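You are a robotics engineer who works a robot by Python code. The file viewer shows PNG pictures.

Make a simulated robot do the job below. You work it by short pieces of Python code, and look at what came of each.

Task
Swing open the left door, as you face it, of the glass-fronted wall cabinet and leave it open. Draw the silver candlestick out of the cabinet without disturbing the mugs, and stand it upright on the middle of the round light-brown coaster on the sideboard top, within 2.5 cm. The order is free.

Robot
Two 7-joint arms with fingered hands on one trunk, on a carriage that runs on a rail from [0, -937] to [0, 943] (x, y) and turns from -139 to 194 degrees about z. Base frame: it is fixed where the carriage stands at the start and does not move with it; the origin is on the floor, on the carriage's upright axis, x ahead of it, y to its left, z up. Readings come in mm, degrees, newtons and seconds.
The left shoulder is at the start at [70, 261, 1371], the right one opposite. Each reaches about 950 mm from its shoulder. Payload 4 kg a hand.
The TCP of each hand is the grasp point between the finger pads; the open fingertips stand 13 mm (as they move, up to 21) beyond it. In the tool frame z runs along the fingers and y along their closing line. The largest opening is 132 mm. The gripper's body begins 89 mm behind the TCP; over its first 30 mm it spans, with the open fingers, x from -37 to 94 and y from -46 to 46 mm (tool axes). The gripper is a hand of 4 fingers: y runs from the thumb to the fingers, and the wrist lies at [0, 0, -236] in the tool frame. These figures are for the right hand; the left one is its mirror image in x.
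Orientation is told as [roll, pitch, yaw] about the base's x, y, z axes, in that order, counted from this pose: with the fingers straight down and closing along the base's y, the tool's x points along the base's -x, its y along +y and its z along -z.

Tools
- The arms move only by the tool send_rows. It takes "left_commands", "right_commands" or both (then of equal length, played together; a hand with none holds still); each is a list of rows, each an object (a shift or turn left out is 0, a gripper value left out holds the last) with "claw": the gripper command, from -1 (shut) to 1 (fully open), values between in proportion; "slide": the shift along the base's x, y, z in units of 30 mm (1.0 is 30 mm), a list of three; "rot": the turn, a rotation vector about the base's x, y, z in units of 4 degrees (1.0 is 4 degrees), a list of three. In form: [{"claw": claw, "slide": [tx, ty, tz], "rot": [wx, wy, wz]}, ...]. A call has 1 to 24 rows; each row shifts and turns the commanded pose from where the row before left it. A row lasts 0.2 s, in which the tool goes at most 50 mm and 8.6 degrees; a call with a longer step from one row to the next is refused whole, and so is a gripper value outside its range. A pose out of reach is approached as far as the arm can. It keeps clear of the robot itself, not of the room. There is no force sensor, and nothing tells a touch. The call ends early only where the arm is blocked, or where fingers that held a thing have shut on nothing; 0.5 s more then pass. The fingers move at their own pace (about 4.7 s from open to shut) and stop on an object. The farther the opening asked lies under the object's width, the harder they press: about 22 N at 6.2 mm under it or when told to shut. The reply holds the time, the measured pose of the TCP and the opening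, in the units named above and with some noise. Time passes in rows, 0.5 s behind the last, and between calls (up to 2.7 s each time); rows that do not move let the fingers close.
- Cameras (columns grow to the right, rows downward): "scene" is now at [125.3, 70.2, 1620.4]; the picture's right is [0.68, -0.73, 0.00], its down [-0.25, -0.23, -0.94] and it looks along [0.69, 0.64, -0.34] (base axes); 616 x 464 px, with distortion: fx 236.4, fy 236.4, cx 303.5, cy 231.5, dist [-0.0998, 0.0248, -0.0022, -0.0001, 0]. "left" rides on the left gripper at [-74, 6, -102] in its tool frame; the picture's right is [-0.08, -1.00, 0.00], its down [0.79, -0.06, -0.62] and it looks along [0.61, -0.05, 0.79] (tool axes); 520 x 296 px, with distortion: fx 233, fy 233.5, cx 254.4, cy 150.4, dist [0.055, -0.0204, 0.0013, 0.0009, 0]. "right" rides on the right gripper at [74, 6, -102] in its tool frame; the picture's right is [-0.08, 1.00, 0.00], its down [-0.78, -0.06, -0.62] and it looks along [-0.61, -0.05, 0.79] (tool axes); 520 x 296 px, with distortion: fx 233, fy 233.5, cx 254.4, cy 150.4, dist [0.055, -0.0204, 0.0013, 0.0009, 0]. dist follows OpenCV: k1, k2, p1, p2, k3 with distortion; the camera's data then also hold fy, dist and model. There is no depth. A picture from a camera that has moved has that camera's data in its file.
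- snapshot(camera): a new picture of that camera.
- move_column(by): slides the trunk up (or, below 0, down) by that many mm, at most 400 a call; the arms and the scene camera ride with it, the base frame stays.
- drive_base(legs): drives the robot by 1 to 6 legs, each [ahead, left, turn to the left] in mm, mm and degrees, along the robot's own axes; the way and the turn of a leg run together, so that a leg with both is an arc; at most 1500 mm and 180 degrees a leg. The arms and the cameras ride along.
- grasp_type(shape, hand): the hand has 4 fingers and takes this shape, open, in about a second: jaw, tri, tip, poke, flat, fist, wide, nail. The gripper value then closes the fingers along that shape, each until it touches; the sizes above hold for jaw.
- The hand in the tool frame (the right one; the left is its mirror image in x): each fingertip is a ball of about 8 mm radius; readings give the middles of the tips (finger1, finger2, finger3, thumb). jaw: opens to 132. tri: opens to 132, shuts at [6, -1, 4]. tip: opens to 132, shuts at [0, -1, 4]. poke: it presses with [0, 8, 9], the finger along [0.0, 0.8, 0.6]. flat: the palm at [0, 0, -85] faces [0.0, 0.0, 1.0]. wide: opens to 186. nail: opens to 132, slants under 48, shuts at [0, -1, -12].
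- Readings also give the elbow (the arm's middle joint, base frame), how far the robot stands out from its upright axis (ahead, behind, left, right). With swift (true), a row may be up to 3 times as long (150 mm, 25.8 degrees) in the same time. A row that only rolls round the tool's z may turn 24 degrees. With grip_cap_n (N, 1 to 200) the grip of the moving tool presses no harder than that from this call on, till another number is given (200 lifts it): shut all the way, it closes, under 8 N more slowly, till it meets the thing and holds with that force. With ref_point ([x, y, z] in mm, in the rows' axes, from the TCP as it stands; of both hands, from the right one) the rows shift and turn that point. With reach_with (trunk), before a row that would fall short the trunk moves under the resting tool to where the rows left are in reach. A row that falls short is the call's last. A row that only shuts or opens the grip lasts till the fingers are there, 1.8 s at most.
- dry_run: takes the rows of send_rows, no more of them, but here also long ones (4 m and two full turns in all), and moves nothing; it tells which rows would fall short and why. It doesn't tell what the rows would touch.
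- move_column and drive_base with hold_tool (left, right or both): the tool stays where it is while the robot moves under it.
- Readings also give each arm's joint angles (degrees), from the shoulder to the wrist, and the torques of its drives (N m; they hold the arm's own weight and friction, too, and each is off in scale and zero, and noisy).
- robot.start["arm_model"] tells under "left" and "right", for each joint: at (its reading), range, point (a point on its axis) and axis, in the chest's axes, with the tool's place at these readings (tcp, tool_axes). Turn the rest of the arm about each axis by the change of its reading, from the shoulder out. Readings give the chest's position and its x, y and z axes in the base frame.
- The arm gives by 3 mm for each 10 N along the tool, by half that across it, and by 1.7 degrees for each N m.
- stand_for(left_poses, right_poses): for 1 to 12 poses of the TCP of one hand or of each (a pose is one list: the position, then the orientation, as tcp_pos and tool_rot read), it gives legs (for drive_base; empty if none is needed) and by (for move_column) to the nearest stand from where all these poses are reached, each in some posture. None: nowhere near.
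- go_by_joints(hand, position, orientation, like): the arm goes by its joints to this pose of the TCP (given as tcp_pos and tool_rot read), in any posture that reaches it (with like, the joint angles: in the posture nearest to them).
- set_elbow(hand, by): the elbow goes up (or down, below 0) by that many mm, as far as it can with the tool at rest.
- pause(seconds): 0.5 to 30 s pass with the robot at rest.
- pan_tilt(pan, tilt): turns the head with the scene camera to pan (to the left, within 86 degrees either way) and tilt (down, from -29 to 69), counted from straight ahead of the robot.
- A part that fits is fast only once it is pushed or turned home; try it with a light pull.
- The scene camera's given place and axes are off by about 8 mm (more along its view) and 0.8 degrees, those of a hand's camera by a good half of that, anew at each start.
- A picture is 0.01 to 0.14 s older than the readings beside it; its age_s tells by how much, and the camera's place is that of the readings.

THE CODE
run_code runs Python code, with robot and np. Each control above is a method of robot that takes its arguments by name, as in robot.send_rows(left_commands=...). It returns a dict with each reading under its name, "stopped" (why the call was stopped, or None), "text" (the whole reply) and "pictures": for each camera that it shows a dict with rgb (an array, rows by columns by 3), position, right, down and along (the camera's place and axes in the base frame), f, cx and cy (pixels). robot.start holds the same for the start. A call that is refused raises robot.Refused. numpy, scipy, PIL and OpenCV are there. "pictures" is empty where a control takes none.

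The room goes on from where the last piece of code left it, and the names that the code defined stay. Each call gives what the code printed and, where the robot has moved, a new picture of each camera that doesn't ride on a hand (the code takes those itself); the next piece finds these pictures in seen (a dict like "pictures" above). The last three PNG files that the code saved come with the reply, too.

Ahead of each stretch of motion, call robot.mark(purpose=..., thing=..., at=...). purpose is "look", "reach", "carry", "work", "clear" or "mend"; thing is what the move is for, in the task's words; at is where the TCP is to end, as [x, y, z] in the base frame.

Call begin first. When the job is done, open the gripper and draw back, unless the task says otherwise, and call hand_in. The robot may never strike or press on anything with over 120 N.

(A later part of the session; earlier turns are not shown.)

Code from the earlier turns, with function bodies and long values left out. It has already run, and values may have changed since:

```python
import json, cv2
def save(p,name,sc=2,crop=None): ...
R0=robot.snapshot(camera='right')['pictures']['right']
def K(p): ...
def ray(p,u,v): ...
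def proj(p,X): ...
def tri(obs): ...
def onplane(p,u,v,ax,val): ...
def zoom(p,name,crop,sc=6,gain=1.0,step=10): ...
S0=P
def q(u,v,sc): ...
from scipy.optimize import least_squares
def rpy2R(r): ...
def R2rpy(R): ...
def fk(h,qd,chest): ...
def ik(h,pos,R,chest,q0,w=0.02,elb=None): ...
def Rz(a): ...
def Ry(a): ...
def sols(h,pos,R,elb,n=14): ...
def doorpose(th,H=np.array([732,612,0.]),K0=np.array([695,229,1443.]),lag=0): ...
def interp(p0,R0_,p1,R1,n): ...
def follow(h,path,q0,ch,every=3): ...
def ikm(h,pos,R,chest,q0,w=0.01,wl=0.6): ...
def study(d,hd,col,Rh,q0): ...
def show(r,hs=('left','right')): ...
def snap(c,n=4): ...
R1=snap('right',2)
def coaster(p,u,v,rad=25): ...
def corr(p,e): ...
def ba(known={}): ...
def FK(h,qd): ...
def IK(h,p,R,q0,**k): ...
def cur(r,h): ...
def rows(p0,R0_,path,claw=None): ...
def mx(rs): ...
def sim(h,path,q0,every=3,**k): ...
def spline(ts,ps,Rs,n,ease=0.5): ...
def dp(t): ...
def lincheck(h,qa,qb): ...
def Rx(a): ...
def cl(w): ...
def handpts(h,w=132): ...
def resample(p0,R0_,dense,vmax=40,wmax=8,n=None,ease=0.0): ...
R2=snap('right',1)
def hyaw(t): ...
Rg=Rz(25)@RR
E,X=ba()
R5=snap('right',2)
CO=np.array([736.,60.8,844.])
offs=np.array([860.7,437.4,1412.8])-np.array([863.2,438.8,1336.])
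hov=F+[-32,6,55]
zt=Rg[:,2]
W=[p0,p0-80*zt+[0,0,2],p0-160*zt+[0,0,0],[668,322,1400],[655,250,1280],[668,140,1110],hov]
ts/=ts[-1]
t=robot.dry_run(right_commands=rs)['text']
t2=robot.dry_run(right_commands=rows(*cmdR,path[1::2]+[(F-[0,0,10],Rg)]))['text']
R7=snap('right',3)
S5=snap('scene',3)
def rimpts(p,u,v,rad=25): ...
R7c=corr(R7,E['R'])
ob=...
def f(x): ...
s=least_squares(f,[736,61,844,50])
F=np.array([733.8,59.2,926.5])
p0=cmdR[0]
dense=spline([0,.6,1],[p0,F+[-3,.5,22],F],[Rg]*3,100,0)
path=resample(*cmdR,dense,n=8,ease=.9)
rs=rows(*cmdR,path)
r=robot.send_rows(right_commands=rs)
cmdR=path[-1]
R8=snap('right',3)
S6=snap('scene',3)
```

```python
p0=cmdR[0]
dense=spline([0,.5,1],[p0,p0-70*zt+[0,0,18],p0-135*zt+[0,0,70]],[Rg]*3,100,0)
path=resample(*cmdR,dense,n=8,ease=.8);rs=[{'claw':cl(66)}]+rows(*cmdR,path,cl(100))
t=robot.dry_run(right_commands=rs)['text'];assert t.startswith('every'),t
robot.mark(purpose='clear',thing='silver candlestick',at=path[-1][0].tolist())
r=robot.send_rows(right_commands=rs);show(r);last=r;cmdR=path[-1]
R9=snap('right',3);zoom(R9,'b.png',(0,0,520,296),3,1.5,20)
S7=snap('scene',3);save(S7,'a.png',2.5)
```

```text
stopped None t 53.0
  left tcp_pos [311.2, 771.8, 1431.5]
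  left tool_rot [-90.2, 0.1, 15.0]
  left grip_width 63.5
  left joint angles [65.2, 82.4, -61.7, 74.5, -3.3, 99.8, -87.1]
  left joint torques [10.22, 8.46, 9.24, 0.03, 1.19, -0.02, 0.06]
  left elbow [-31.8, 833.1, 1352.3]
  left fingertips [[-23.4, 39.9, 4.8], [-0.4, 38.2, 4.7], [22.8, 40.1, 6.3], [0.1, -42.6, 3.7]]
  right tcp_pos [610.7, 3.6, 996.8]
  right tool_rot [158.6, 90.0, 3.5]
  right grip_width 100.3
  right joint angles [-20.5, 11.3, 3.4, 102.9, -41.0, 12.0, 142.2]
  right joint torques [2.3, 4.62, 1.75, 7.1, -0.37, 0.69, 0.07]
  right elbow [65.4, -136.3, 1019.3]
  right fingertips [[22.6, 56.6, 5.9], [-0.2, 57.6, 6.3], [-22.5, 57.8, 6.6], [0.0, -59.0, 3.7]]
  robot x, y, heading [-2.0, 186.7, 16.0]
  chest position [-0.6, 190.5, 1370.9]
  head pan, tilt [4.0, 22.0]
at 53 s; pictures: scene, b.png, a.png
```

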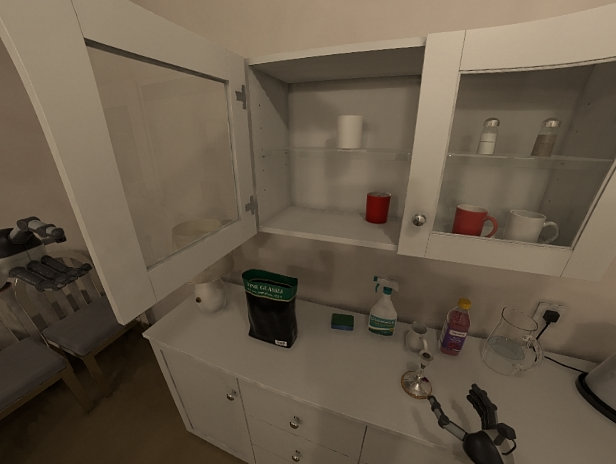

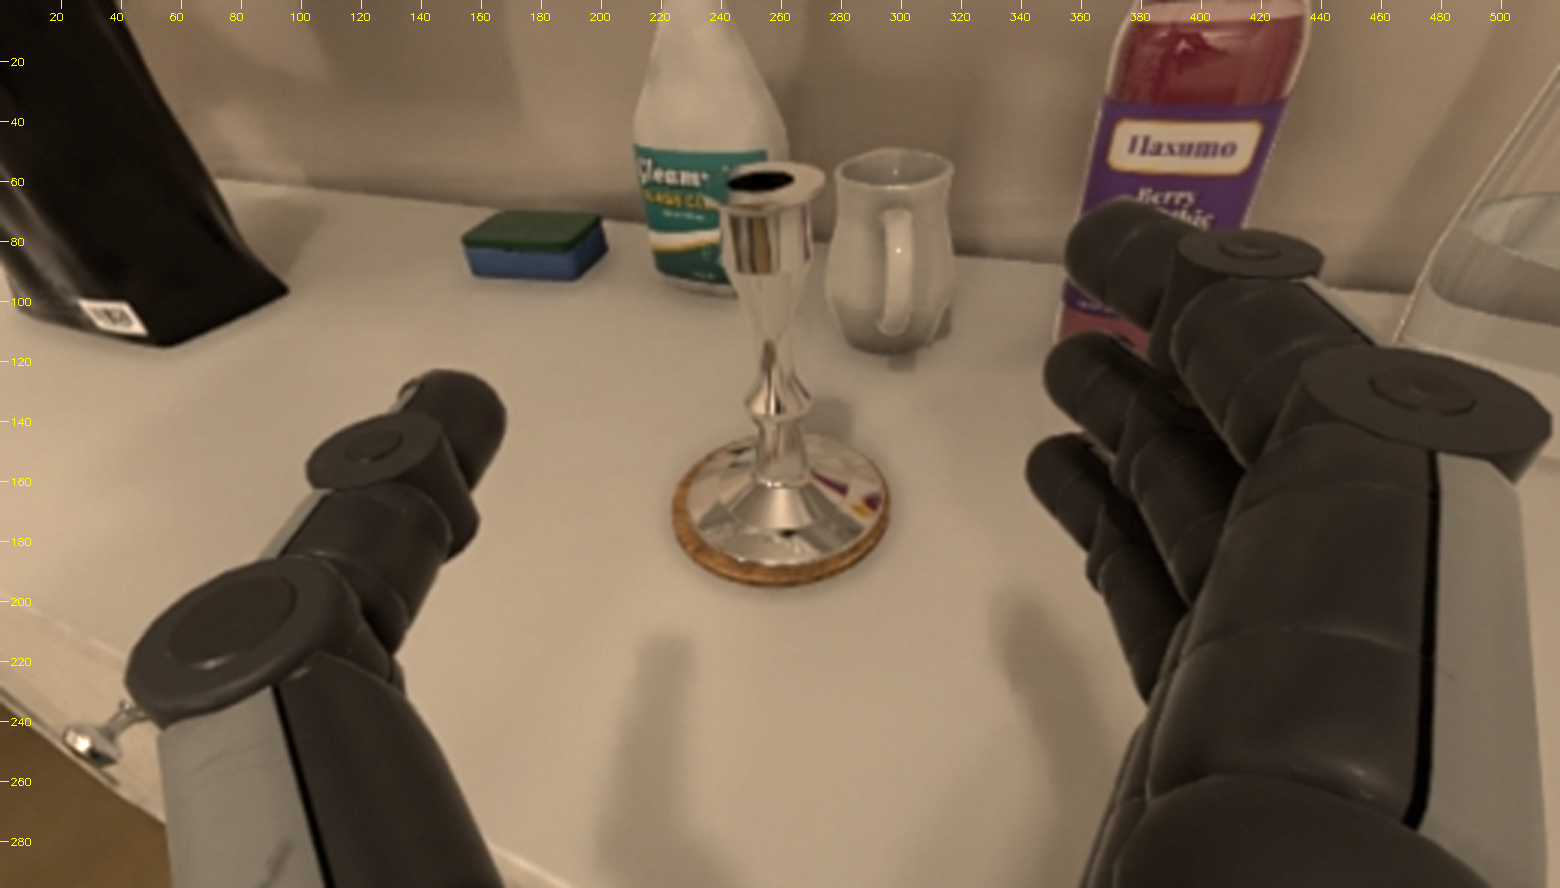

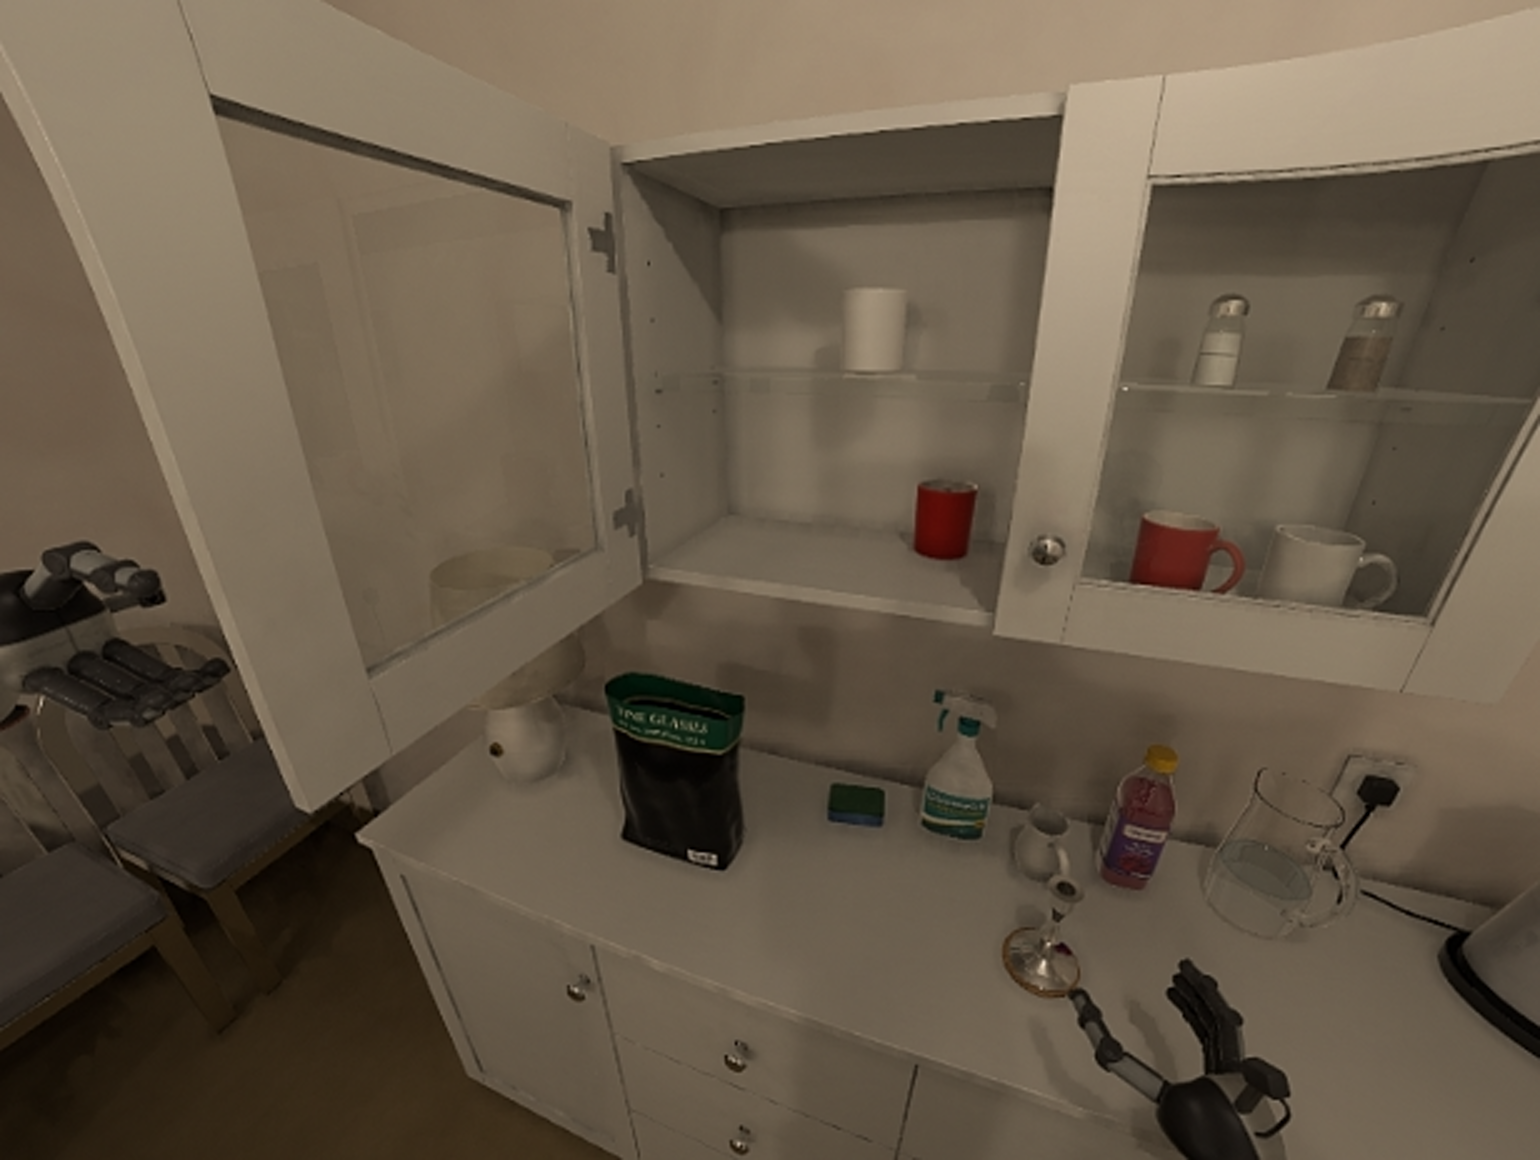

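Request:
hand_in()

```text
Handed in.
```

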